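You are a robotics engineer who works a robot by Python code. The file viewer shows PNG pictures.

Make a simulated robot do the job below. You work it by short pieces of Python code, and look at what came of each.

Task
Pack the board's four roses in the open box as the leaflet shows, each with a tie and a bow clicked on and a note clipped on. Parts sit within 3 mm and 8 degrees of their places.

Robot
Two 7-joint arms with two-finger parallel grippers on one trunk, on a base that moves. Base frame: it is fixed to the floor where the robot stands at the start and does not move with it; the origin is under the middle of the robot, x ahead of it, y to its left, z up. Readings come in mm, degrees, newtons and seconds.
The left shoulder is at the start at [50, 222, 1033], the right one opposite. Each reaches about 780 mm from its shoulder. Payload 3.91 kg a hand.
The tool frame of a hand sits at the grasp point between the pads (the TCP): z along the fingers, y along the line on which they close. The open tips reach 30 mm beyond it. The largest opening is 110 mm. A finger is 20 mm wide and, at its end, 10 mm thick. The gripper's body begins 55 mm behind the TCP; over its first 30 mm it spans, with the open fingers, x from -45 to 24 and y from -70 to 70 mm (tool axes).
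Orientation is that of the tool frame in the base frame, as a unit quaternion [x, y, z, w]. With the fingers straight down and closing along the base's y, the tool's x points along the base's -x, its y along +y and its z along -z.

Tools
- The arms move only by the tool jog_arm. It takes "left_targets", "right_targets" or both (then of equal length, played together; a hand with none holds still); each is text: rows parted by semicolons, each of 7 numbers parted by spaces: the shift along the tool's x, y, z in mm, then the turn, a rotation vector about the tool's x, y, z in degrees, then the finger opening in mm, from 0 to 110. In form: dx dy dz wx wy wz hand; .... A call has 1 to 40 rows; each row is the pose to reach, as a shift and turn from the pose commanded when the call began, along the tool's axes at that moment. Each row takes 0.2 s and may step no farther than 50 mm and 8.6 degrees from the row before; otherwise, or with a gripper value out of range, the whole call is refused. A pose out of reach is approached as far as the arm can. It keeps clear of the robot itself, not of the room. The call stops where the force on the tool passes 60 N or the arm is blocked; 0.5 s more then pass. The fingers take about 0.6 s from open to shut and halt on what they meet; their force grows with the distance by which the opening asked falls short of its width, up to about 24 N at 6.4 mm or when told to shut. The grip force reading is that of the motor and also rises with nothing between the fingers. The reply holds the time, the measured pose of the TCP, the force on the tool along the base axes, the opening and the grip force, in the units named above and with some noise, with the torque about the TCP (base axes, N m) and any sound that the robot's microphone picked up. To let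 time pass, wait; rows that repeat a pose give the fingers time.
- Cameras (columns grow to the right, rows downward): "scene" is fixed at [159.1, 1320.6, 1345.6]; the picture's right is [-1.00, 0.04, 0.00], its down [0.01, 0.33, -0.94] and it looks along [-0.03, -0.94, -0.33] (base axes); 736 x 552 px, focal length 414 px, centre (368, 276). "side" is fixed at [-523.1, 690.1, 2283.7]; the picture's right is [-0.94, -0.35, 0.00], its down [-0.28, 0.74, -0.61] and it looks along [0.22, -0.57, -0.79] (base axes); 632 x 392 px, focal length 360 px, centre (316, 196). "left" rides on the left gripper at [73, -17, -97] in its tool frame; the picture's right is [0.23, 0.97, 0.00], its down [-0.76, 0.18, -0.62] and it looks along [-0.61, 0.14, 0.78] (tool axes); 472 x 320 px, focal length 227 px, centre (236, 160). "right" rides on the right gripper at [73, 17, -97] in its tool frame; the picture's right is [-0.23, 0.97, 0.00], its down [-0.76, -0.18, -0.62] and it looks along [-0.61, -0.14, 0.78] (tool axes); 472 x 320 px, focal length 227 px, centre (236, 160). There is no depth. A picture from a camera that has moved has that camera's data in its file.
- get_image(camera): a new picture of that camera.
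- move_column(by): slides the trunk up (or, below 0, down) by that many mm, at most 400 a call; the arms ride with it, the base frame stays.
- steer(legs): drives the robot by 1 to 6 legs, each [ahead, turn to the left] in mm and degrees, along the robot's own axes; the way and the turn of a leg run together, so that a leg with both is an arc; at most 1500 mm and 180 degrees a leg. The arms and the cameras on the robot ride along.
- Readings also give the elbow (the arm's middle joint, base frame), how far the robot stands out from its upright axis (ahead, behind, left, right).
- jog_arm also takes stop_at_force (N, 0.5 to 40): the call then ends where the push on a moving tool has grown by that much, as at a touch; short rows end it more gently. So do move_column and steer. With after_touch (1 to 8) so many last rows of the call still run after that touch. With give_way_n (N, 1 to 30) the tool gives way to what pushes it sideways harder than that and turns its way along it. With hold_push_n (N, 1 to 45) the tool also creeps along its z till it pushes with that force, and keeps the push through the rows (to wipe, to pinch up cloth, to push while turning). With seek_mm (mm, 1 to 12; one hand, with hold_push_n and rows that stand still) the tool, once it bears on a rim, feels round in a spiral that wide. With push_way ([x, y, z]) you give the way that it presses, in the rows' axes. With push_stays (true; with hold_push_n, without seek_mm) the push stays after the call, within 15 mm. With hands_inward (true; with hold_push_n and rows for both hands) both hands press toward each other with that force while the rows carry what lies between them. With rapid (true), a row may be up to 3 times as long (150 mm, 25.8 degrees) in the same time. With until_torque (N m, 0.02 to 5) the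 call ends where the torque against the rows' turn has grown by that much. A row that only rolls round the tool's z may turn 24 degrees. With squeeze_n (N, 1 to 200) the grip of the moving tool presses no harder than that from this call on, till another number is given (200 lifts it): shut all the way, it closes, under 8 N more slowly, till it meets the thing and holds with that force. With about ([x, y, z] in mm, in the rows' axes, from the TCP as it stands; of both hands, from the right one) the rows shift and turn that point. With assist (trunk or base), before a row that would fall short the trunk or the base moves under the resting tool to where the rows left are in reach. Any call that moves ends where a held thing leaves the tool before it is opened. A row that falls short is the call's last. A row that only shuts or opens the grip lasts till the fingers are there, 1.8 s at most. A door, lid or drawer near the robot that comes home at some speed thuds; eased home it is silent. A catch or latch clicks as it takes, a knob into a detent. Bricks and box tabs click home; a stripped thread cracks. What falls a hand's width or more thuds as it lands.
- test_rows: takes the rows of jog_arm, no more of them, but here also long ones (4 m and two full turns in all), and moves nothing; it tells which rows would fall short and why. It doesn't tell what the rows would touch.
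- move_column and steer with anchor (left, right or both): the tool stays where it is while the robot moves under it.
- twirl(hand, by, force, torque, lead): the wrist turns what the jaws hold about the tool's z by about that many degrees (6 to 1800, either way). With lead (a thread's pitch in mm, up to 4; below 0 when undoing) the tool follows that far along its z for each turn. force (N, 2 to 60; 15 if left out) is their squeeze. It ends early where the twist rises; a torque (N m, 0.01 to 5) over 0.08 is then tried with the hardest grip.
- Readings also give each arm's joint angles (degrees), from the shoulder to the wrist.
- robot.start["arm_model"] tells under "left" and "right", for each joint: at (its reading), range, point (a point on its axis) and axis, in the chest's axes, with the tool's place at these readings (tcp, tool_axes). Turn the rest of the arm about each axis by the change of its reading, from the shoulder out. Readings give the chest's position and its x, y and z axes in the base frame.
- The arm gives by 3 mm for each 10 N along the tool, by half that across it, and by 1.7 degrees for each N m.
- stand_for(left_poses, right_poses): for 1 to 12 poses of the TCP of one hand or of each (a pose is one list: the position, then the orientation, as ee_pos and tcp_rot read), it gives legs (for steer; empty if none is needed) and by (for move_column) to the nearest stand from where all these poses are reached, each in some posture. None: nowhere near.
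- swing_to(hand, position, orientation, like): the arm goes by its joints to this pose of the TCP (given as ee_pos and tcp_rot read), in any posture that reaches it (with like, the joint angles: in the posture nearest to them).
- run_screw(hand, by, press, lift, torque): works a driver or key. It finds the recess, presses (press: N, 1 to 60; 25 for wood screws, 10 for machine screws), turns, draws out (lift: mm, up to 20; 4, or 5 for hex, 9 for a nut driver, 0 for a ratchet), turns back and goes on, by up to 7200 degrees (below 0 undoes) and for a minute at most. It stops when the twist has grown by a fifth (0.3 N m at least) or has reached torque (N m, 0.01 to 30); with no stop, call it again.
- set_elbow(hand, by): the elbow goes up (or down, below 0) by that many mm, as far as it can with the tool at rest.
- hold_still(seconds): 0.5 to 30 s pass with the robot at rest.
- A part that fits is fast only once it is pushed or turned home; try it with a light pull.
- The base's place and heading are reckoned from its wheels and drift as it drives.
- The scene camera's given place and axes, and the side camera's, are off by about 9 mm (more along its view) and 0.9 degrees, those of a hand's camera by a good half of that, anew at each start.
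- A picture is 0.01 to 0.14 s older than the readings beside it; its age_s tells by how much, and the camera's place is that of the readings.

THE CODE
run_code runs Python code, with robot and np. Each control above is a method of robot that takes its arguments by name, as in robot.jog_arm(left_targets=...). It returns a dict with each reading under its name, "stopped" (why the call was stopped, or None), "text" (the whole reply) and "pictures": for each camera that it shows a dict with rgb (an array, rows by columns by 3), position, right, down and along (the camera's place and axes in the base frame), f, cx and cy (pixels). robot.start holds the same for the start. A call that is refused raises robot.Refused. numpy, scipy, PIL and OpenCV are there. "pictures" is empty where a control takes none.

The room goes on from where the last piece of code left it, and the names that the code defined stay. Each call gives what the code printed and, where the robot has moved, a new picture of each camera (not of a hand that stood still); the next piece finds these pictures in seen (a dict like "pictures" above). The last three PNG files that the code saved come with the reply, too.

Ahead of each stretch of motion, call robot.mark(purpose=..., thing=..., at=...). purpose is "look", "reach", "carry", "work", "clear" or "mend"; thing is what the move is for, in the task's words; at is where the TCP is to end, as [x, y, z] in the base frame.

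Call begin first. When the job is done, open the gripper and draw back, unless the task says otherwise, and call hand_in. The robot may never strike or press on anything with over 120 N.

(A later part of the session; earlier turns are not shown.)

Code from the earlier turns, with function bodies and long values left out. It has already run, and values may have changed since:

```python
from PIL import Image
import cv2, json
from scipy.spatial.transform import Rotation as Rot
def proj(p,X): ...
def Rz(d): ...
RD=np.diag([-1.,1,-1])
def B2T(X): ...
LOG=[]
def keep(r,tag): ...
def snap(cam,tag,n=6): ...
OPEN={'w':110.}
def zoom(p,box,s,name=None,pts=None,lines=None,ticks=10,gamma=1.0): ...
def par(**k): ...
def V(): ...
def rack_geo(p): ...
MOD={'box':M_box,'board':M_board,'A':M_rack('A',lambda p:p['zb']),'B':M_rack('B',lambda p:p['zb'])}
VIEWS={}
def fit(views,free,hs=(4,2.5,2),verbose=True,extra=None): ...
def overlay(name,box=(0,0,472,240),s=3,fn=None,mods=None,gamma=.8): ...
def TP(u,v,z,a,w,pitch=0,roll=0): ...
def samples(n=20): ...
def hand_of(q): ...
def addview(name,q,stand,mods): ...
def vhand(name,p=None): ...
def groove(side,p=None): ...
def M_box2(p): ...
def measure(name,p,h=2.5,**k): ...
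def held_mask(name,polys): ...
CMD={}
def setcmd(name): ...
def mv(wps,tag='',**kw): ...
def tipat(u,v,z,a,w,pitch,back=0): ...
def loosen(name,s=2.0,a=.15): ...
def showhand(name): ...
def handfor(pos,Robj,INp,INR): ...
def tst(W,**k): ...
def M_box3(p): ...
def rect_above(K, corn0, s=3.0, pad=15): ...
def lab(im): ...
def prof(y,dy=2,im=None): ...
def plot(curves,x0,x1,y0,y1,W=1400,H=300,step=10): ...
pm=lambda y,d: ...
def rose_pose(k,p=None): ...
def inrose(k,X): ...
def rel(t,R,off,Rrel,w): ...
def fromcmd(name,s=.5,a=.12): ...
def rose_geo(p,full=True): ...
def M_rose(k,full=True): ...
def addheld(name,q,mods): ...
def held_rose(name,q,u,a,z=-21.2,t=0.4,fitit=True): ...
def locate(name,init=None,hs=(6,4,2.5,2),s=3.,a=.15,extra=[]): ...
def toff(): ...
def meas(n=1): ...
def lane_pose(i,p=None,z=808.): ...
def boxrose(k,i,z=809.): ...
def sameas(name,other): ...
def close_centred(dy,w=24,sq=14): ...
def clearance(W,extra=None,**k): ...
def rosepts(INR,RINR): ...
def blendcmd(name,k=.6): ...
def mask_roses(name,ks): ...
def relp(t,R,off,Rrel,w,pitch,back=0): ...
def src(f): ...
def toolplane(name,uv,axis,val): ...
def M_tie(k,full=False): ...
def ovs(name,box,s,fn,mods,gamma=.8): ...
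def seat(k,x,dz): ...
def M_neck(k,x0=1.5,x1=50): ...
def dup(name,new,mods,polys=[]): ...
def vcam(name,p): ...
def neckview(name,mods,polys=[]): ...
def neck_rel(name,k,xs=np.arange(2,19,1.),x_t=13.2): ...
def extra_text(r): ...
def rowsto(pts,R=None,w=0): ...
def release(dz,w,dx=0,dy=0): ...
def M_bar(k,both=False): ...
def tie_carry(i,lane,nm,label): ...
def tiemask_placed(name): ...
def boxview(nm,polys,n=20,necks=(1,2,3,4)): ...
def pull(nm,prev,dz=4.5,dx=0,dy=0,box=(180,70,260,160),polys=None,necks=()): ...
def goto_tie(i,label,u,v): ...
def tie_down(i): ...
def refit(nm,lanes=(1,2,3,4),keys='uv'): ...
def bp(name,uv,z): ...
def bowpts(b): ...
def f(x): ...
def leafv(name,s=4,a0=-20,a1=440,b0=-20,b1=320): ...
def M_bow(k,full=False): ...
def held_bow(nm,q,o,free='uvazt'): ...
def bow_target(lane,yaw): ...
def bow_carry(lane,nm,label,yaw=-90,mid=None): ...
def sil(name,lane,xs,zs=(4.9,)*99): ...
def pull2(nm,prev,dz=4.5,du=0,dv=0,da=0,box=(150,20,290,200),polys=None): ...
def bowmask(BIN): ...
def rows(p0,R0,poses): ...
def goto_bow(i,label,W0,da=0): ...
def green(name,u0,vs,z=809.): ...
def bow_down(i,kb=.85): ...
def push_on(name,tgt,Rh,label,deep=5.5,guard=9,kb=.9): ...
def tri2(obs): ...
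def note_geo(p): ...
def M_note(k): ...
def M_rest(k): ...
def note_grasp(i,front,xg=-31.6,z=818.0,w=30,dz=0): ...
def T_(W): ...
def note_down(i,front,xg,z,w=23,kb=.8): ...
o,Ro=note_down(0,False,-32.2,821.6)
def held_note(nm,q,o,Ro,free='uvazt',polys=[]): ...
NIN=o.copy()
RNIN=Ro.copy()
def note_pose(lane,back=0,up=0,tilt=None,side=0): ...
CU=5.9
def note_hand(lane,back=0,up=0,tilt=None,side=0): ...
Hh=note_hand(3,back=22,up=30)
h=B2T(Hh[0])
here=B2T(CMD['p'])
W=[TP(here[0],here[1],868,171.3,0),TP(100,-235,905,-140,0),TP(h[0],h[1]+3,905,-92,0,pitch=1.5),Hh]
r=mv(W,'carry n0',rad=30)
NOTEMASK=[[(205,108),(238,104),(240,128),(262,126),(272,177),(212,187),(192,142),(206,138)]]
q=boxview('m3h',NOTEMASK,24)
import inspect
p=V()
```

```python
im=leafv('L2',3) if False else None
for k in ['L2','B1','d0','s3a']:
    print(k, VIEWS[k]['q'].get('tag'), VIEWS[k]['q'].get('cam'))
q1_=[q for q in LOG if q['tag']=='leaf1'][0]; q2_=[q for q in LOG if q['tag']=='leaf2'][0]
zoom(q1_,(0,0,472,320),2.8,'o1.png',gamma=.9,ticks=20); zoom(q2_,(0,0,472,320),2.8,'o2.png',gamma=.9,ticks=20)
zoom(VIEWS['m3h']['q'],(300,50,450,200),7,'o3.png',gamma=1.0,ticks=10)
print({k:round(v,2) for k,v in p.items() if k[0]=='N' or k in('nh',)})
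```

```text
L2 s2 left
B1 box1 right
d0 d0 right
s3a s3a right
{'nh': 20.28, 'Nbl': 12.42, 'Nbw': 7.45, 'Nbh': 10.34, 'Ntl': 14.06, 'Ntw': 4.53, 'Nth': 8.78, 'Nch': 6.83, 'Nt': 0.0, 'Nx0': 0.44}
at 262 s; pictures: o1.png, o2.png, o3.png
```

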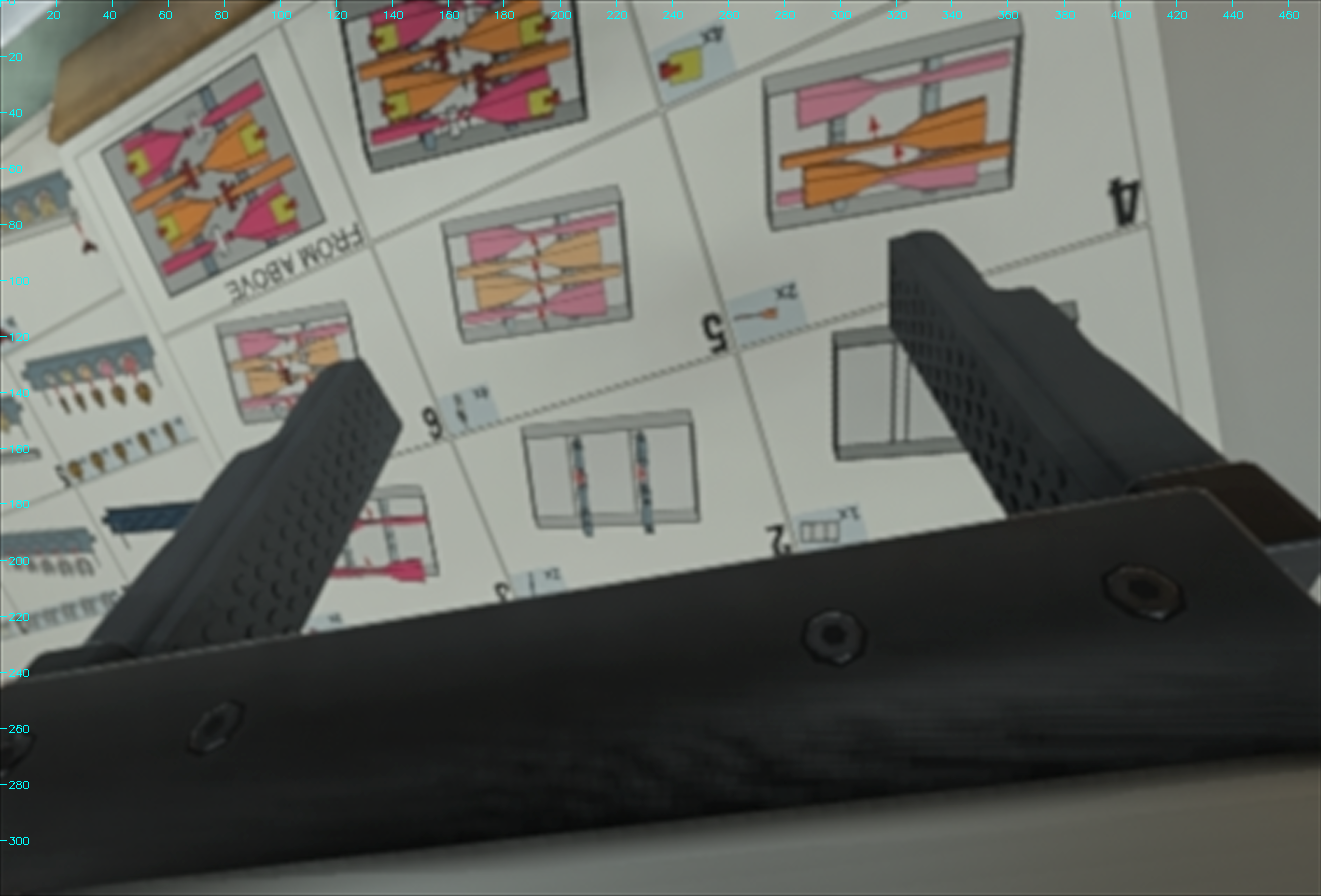

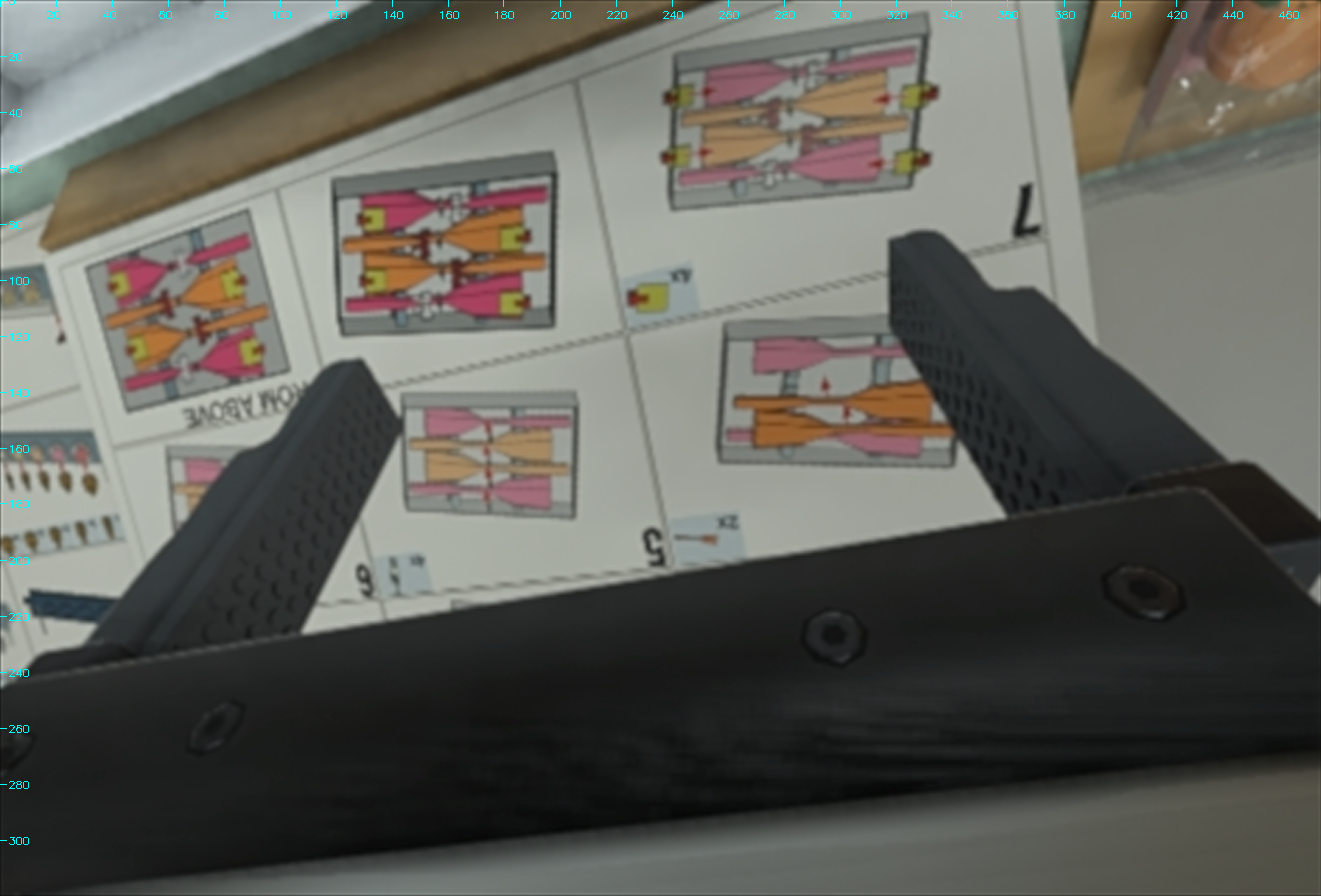

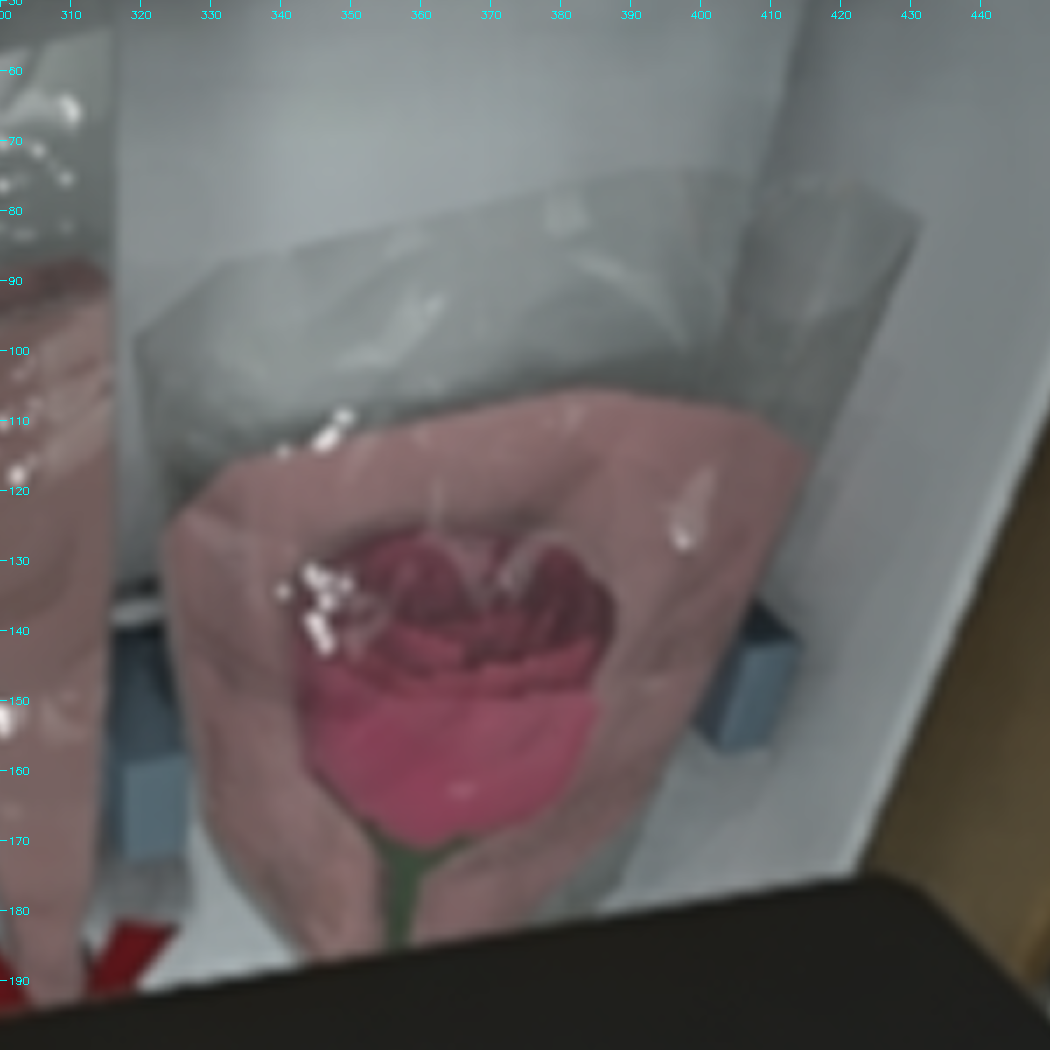

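```python
a=ovs('m3h',(300,50,450,200),7,'o1.png',['q1F'],gamma=1.0)
G=VIEWS['m3h']['q']['rgb'].astype(float)
# local contrast enhancement
from scipy.ndimage import gaussian_filter
g=G.mean(2); hp=(g-gaussian_filter(g,3))*10+128
im=np.clip(np.stack([hp]*3,2),0,255).astype(np.uint8)
zoom(im,(300,50,450,200),7,'o2.png')
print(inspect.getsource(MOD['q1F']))
```

```text
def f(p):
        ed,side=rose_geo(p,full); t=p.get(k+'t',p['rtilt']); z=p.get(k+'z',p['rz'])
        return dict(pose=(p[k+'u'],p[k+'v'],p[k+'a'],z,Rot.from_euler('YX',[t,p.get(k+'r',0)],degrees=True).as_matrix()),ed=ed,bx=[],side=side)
at 262 s; pictures: o1.png, o2.png
```

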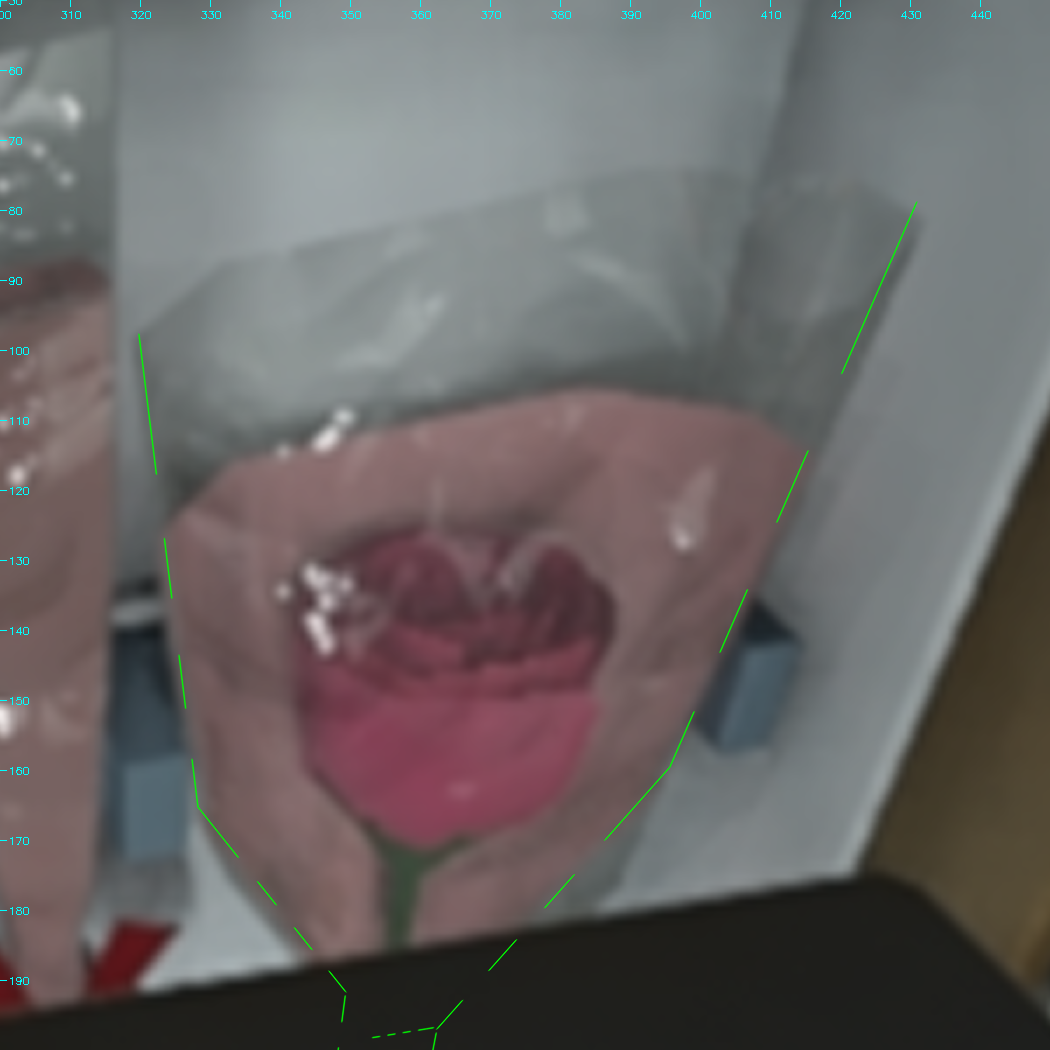

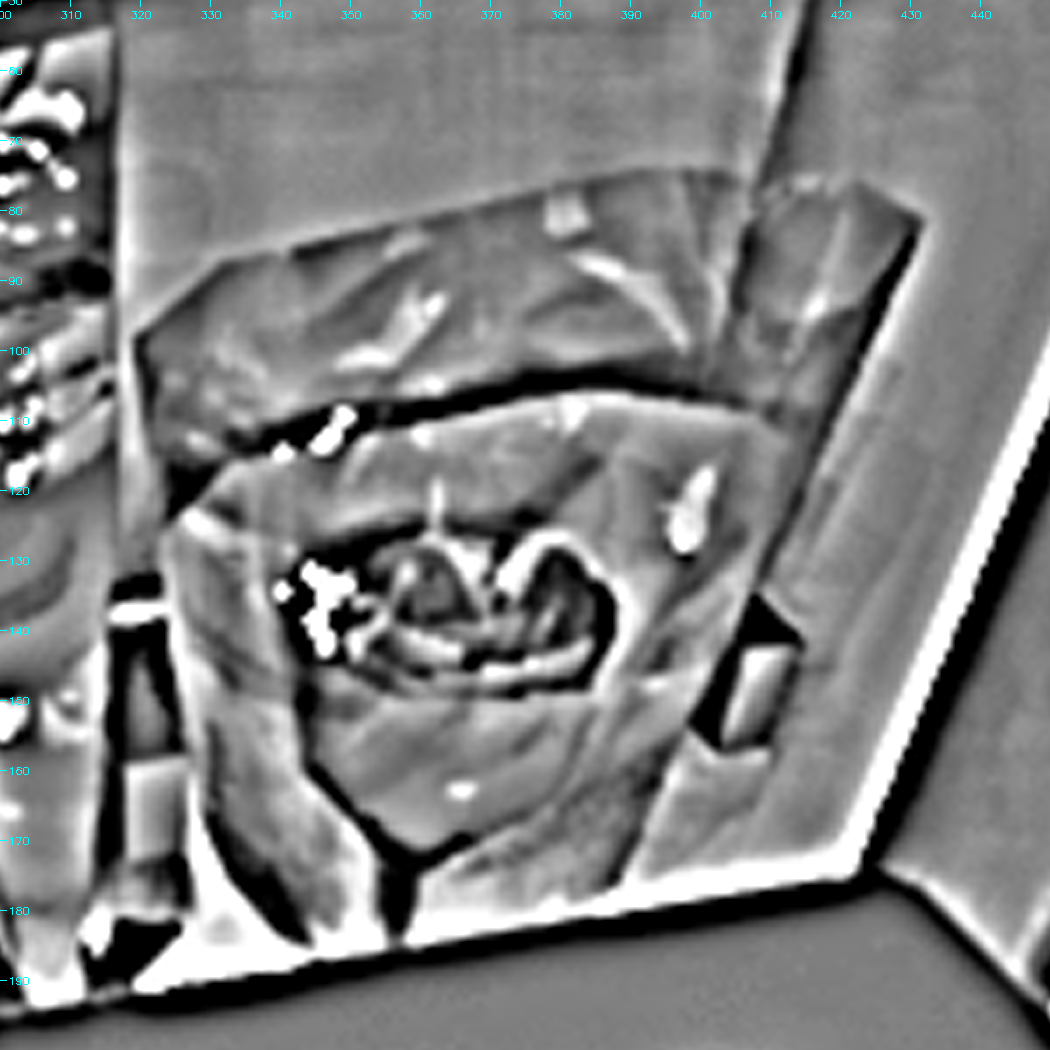

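```python
def mouth_pts(lane,p=None,mx=None,mh=None):
    p=p or V(); k='q%d'%lane; Rr=Rz(p[k+'a']); o=np.array([p[k+'u'],p[k+'v'],809.]); mx=p['mx'] if mx is None else mx; mh=p['mh'] if mh is None else mh
    P=[(p['mt'],mh),(p['mw'],p['ms']),(p['mw'],-p['ms']),(p['mt'],-mh),(-p['mt'],-mh),(-p['mw'],-p['ms']),(-p['mw'],p['ms']),(-p['mt'],mh)]
    return np.array([o+Rr@[mx,y,z] for y,z in P])
c=vcam('m3h',V()); print(c['position'])
X=mouth_pts(1); uv=proj(c,X); print(uv)
zoom(im,(300,50,450,200),7,'o2.png',pts=uv)
zoom(VIEWS['m3h']['q'],(300,50,450,200),7,'o1.png',pts=uv)
X=mouth_pts(3); uv=proj(c,X); print(uv)
zoom(VIEWS['m3h']['q'],(160,70,310,220),7,'o3.png',pts=uv)
```

```text
[ 146.17 -220.96  983.18]
[[421.32  95.61]
 [430.9   78.81]
 [423.18  74.4 ]
 [385.87  71.24]
 [334.08  83.24]
 [319.81  97.66]
 [323.19 102.68]
 [356.94 109.34]]
[[261.29 130.12]
 [280.43 112.55]
 [278.63 107.31]
 [255.86 101.7 ]
 [211.41 111.91]
 [190.97 126.88]
 [189.64 132.51]
 [207.81 141.44]]
at 262 s; pictures: o2.png, o1.png, o3.png
```

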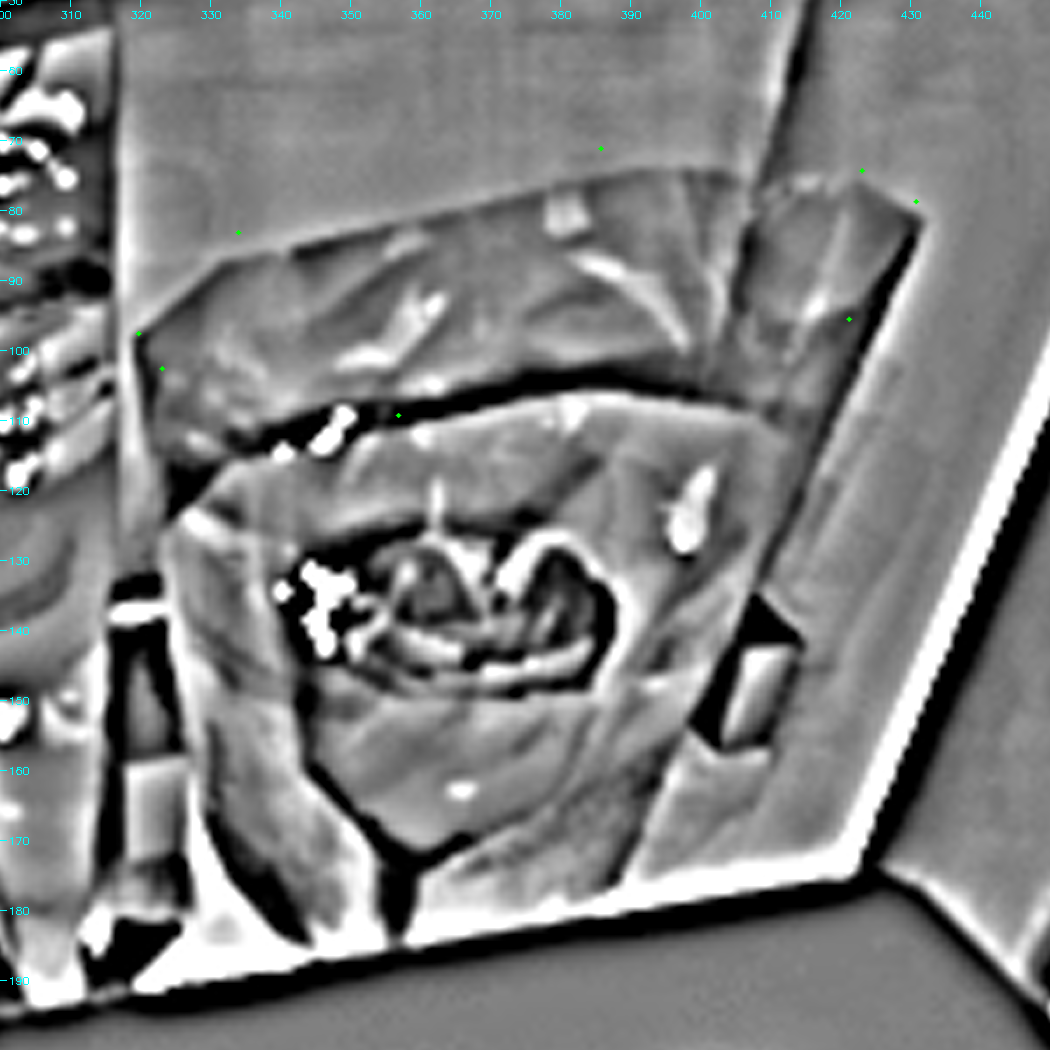

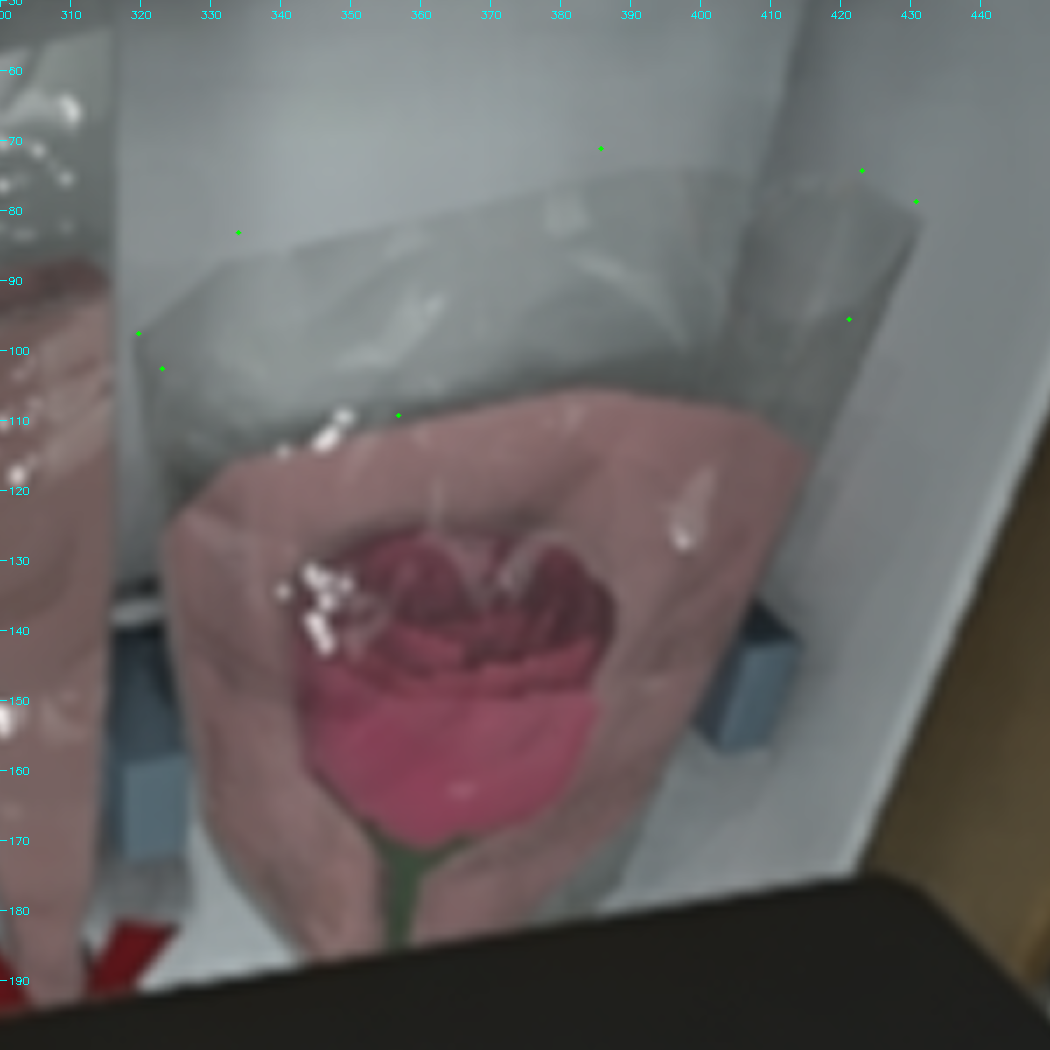

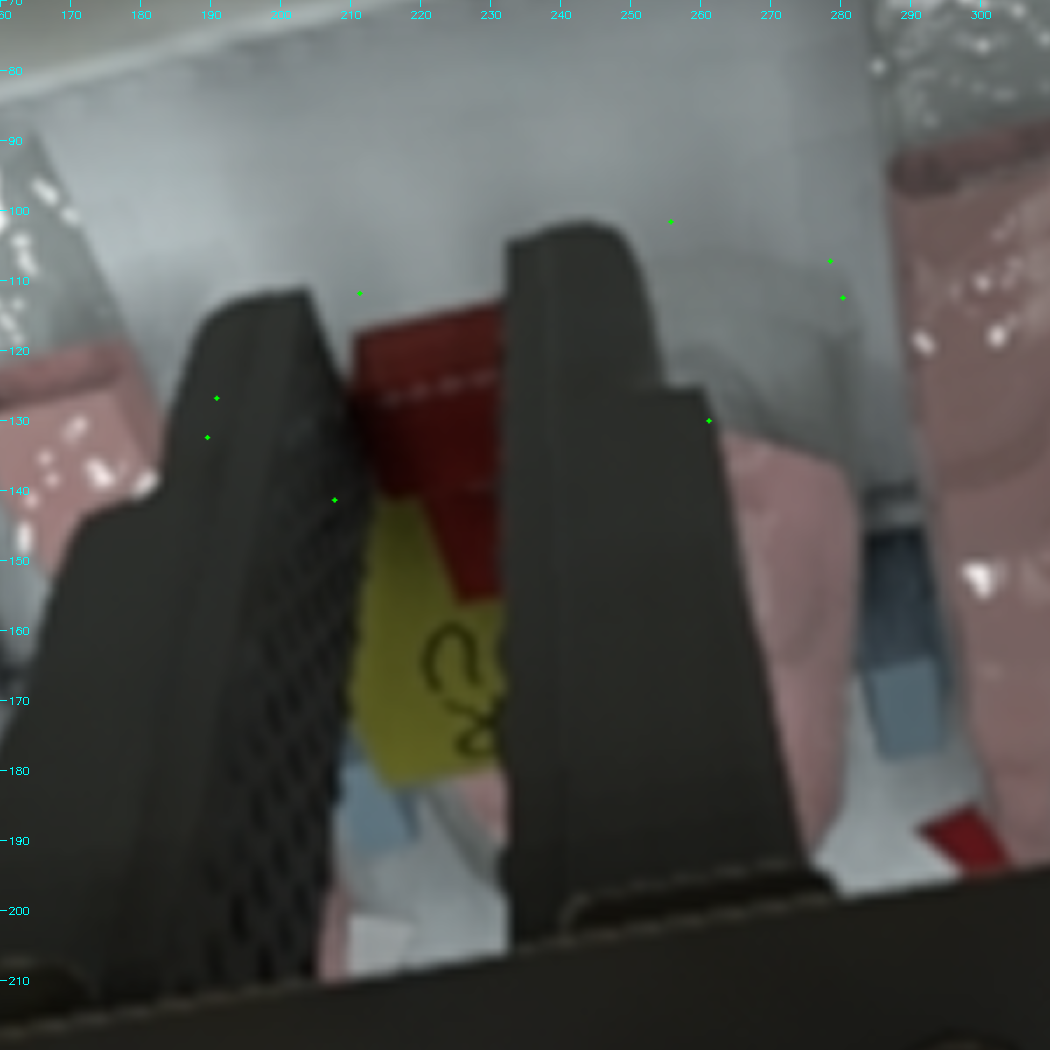

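```python
def planev(name,v,u0,u1,z0,z1,s=10,src=None,grid=5):
    c=vcam(name,V()); U,Z=np.meshgrid(u0+(np.arange(int((u1-u0)*s))+.5)/s,z1-(np.arange(int((z1-z0)*s))+.5)/s)
    uv=proj(c,np.c_[U.ravel(),np.full(U.size,v),Z.ravel()])-.5
    G=VIEWS[name]['q']['rgb'] if src is None else src
    im=cv2.remap(G,uv[:,0].reshape(U.shape).astype(np.float32),uv[:,1].reshape(U.shape).astype(np.float32),cv2.INTER_CUBIC)
    for gu in np.arange(np.ceil(u0/grid)*grid,u1,grid):
        if gu%10==0: cv2.putText(im,'%d'%gu,(int((gu-u0)*s)-12,12),0,.4,(0,255,0),1)
        for gz in np.arange(np.ceil(z0/grid)*grid,z1,grid): cv2.circle(im,(int((gu-u0)*s),int((z1-gz)*s)),1,(0,255,0),-1)
    for gz in np.arange(np.ceil(z0/grid)*grid,z1,grid): cv2.putText(im,'%d'%gz,(2,int((z1-gz)*s)+4),0,.4,(0,255,0),1)
    return im
q=snap('right','m3h2',60)
print(q['rgb'].dtype, q.keys())
G=q['rgb'].astype(float); g=G.mean(2)
st=np.clip((G-80)*2.6,0,255).astype(np.uint8)
Image.fromarray(planev('m3h',-456.5+134.3,190,290,775,850,11,st)).save('o1.png')
hp=(gaussian_filter(g,.6)-gaussian_filter(g,3))*14+128; im=np.clip(np.stack([hp]*3,2),0,255).astype(np.uint8)
Image.fromarray(planev('m3h',-456.5+134.3,190,290,775,850,11,im)).save('o2.png')
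print({k:round(v,2) for k,v in V().items() if k[0]=='r' and not k[1].isdigit()})
```

```text
uint8 dict_keys(['position', 'right', 'down', 'along', 'f', 'cx', 'cy', 'age_s', 'rgb', 'tag', 'cam', 'r'])
{'ra0': 4.91, 'rx1': 58.79, 'rxe': 165.47, 'rwe': 10.16, 'rhe': 8.4, 'rtilt': 3.28, 'rz': 801.74, 'rxk': -52.0, 'rwk': 31.5, 'rxm': -139.0, 'rwm': 40.4, 'rzw': 0.0, 'rtk': 17.0, 'rtm': 22.0, 'rhk': 20.0, 'rhm': 24.0, 'rxf': 186.0, 'rx2': 71.99, 'rw2': 7.55, 'rh2': 6.1, 'raf': 5.27}
at 262 s; pictures: o1.png, o2.png
```

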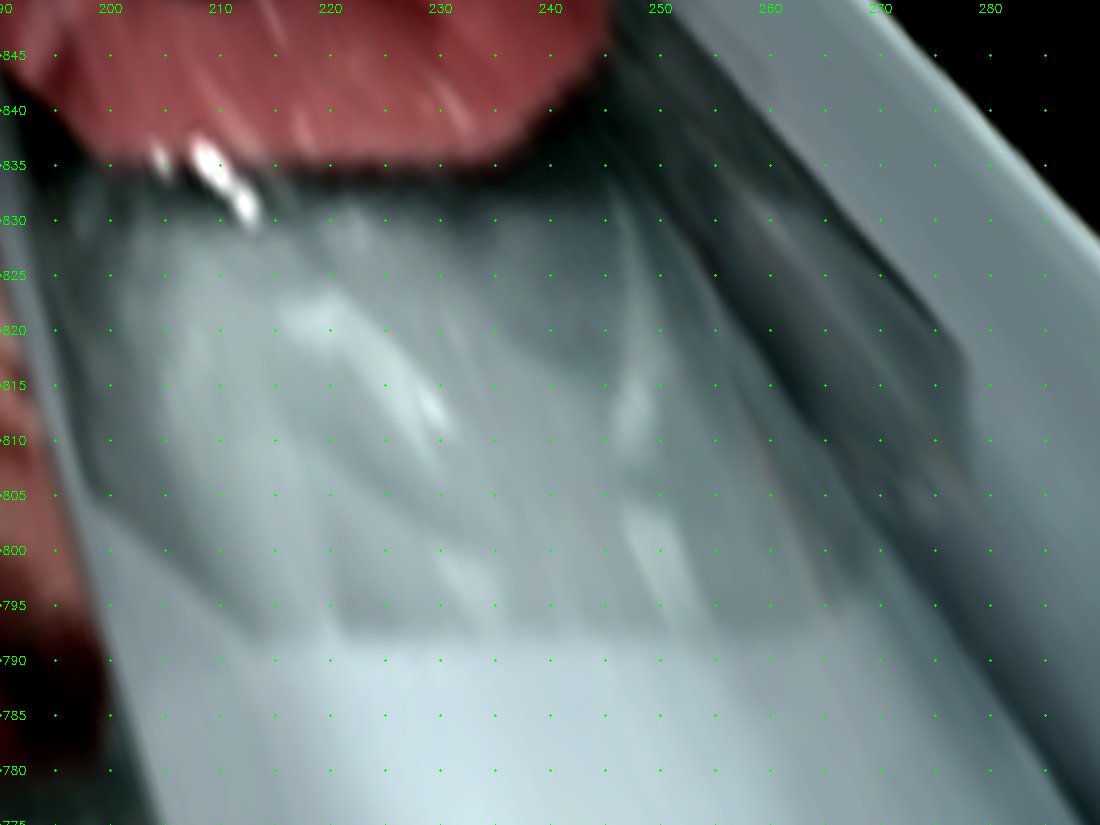

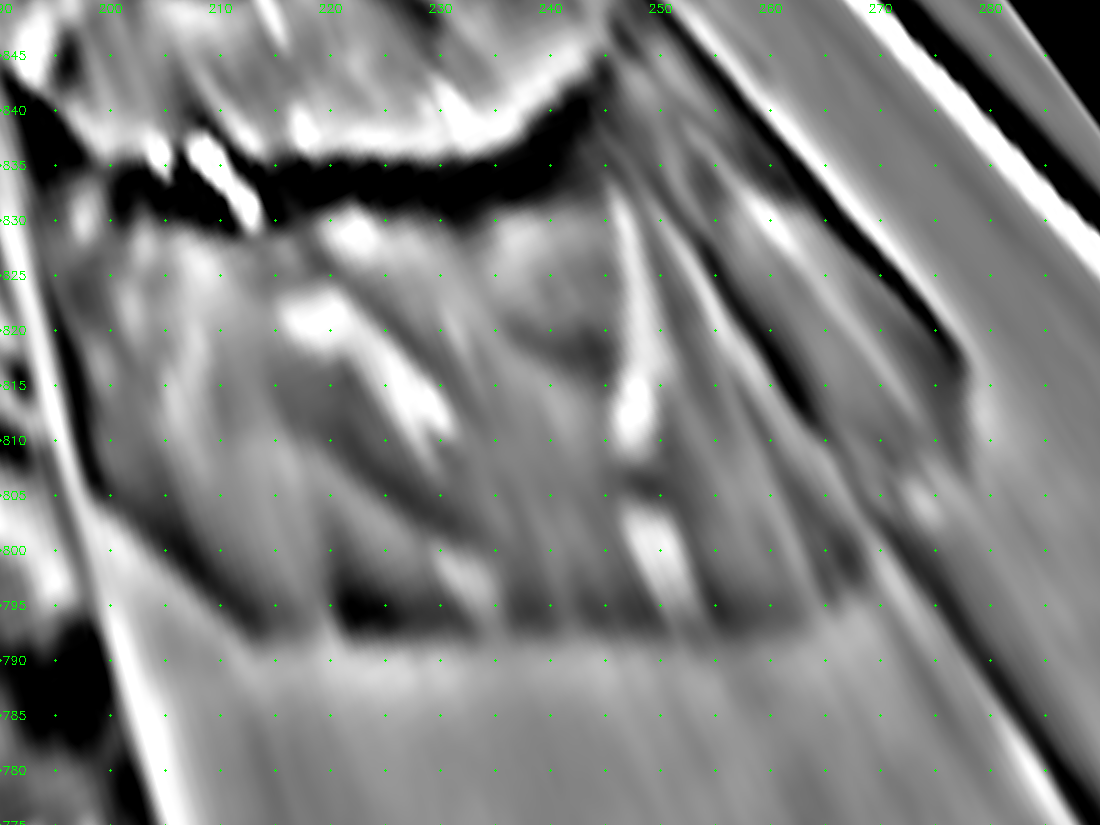

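```python
p=V(); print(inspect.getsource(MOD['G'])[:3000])
print({k:round(v,2) for k,v in p.items() if k[0] in 'GJgk' and len(k)<6})
# which earlier views see a mouth?
for n,vw in VIEWS.items():
    if n.endswith('N'): continue
    try: c=vcam(n,p)
    except Exception as e: continue
    if n[0] in 'acl' or n in('d0','s3a'):
        out=[]
        for ln in(1,2,3,4):
            X=mouth_pts(ln,p,mh=20.2).mean(0); d=(X-c['position'])@c['along']
            if d>20:
                uv=proj(c,X[None])[0]
                if 10<uv[0]<462 and 5<uv[1]<235-uv[0]*.14: out.append((ln,uv.round().tolist(),round(d)))
        if out: print(n,c['position'].round(),out)
```

```text
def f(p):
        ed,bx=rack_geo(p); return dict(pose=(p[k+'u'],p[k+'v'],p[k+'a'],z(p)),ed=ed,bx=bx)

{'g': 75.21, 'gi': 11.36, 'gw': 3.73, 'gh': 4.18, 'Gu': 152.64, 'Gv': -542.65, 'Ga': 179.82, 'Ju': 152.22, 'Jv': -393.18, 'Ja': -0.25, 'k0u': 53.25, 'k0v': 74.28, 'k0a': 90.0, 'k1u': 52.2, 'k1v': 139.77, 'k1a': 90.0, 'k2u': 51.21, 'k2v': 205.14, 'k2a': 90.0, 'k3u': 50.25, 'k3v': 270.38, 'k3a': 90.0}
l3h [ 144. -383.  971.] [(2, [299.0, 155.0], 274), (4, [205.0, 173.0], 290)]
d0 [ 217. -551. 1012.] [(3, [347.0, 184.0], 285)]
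at 262 s; pictures: none, as the robot has not moved
```

```python
import re
keys=set(re.findall(r"p\['(\w+)'\]",inspect.getsource(rack_geo))); print({k:round(p[k],2) for k in keys})
print([k for k in MOD.keys()])
for n in VIEWS:
    if n[0] in 'rRLAH' and not n.endswith('N'): print(n,VIEWS[n]['mods'],vcam(n,p)['position'].round())
```

```text
{'hb': 7.82, 'w': 10.07, 's0': -130.73, 'hn': 20.59, 'H': 33.47}
['box', 'board', 'A', 'B', 'n0', 'n1', 'n2', 'n3', 'C', 'E', 'F', 'G', 'r1', 'r2', 'r3', 'r4', 'r1F', 'r2F', 'r3F', 'r4F', 'r2heldR', 'J', 'q4', 'q4F', 'r3heldR', 'q1', 'q1F', 'r4heldR', 'q2', 'q2F', 'r1heldR', 'q3', 'q3F', 't0', 't0F', 'k0', 't1', 't1F', 'k1', 't2', 't2F', 'k2', 't3', 't3F', 'k3', 'N1', 'N2', 'N3', 'N4', 'T', 'TF', 'k0E', 'k1E', 'k2E', 'k3E', 'b0', 'b1', 'b2', 'b3', 'H', 'Kr', 'K2r', 'K3r', 'K4r', 'M']
L0 ['box', 'board', 'A', 'B', 'n0', 'n1', 'n2', 'n3'] [ -85.   40. 1192.]
R0 ['box', 'board', 'A', 'B', 'n0', 'n1', 'n2', 'n3'] [-159. -232. 1219.]
L1 ['box', 'board', 'A', 'B', 'n0', 'n1', 'n2', 'n3', 'r1', 'r2', 'r3', 'r4'] [  13.  -69. 1242.]
R1 ['box', 'board', 'A', 'B', 'n0', 'n1', 'n2', 'n3', 'r3', 'r4'] [-126. -315. 1269.]
R2 ['box', 'board', 'A', 'B', 'n0', 'n1', 'n2', 'n3', 'r1', 'r2', 'r3', 'r4'] [  29.   12. 1269.]
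L2 ['box', 'board', 'A', 'B', 'n0', 'n1', 'n2', 'n3', 'r1'] [-132.  244. 1242.]
A1 ['box', 'board', 'A', 'B', 'n0', 'n1', 'n2', 'n3', 'r4'] [152. -43. 988.]
A2 ['board', 'C', 'n0', 'n1', 'n2'] [152. -44. 914.]
A3 ['board', 'C', 'n0', 'n1', 'n2'] [141. -70. 915.]
A4 ['board', 'E', 'n0', 'n1', 'n2'] [141. -70. 915.]
H1 ['box'] [ 205. -567. 1019.]
H2 ['box'] [ 203. -564.  911.]
H3 ['box', 'G', 'n0', 'n1'] [ 264. -416.  969.]
r2h ['board', 'r1', 'r2', 'r3', 'n1', 'n2', 'n3'] [ 389.   42. 1015.]
r2g ['r1', 'r2', 'r3'] [396.  39. 906.]
r2held ['r2heldR'] [-63.  21.  89.]
r3h ['board', 'r3', 'r4', 'r1'] [ 272.  -49. 1007.]
r3g ['r3', 'r4'] [267. -51. 912.]
r3held ['r3heldR'] [-63.  21.  89.]
r4h ['board', 'r4', 'box'] [ 263. -163.  996.]
r4g ['r4', 'board'] [ 266. -163.  906.]
r4held ['r4heldR'] [-63.  21.  89.]
r1h ['board', 'r1'] [197. 219. 979.]
r1g ['r1'] [215. 221. 895.]
r1held ['r1heldR'] [-63.  21.  89.]
at 262 s; pictures: none, as the robot has not moved
```

```python
def mouth_of(k,p,mx=-133.5,mh=20.2,mt=25,mw=40.4,ms=5.8):
    t,R=rose_pose(k,p); P=[(mt,mh),(mw,ms),(mw,-ms),(mt,-mh),(-mt,-mh),(-mw,-ms),(-mw,ms),(-mt,mh)]
    return np.array([t+R@[mx,y,z] for y,z in P])
for n in VIEWS:
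    if n[0] in 'rRLAHB' and not n.endswith('N') and 'held' not in n:
        c=vcam(n,p); out=[]
        for k in('r1','r2','r3','r4'):
            X=mouth_of(k,p).mean(0); d=(X-c['position'])@c['along']
            if d>20:
                uv=proj(c,X[None])[0]
                if 10<uv[0]<462 and 5<uv[1]<235-uv[0]*.14: out.append((k,uv.round().tolist(),round(d)))
        if out: print(n,c['position'].round(),out)
print([(k,rose_pose(k,p)[0].round(1),round(p[k+'a'],1)) for k in('r1','r2','r3','r4')])
```

```text
L0 [ -85.   40. 1192.] [('r1', [304.0, 138.0], 455), ('r2', [239.0, 143.0], 463), ('r3', [164.0, 139.0], 455)]
R0 [-159. -232. 1219.] [('r2', [437.0, 106.0], 447), ('r3', [357.0, 131.0], 480)]
L1 [  13.  -69. 1242.] [('r1', [398.0, 46.0], 397), ('r2', [321.0, 73.0], 424), ('r3', [242.0, 86.0], 440), ('r4', [228.0, 199.0], 640)]
R1 [-126. -315. 1269.] [('r3', [425.0, 49.0], 428), ('r4', [408.0, 170.0], 619)]
R2 [  29.   12. 1269.] [('r1', [281.0, 96.0], 481), ('r2', [222.0, 77.0], 455), ('r3', [147.0, 38.0], 409), ('r4', [77.0, 145.0], 552)]
L2 [-132.  244. 1242.] [('r1', [93.0, 67.0], 416), ('r2', [12.0, 7.0], 359)]
A1 [152. -43. 988.] [('r3', [277.0, 40.0], 161)]
A2 [152. -44. 914.] [('r3', [299.0, 77.0], 104)]
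A3 [141. -70. 915.] [('r3', [323.0, 8.0], 88)]
A4 [141. -70. 915.] [('r3', [324.0, 7.0], 88)]
r2h [ 389.   42. 1015.] [('r2', [256.0, 189.0], 294), ('r3', [379.0, 167.0], 273)]
r4h [ 263. -163.  996.] [('r4', [256.0, 192.0], 287)]
r1h [197. 219. 979.] [('r4', [15.0, 226.0], 362)]
[('r1', array([285.4, 202.4, 801.7]), 3.4), ('r2', array([308.6,  63.7, 801.7]), -0.9), ('r3', array([306.4, -65.6, 801.7]), 8.1), ('r4', array([ 352.3, -180.8,  801.7]), 182.9)]
at 262 s; pictures: none, as the robot has not moved
```

```python
for i,n in enumerate(['A1','A2','A3']):
    c=vcam(n,p); X=mouth_of('r3',p); uv=proj(c,X); print(n,uv.round(1).tolist())
    x0,y0=np.floor(uv.min(0)-25).astype(int); x1,y1=np.ceil(uv.max(0)+25).astype(int); y0=max(y0,0)
    G=VIEWS[n]['q']['rgb']
    zoom(G,(x0,y0,x1,y1),1100//(x1-x0),'o%d.png'%(i+1),pts=uv)
```

```text
A1 [[273.0, 2.0], [260.7, -29.0], [257.8, -28.0], [261.9, -1.2], [280.4, 66.0], [289.2, 88.5], [292.9, 93.8], [293.2, 82.0]]
A2 [[303.2, 22.8], [282.5, -33.1], [275.3, -31.0], [276.9, 11.7], [296.7, 105.8], [308.4, 139.2], [315.3, 150.6], [321.7, 143.1]]
A3 [[347.0, -99.5], [322.6, -167.5], [308.6, -147.3], [300.8, -69.6], [311.9, 59.1], [323.6, 96.5], [332.6, 106.0], [346.3, 86.3]]
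at 262 s; pictures: o1.png, o2.png, o3.png
```

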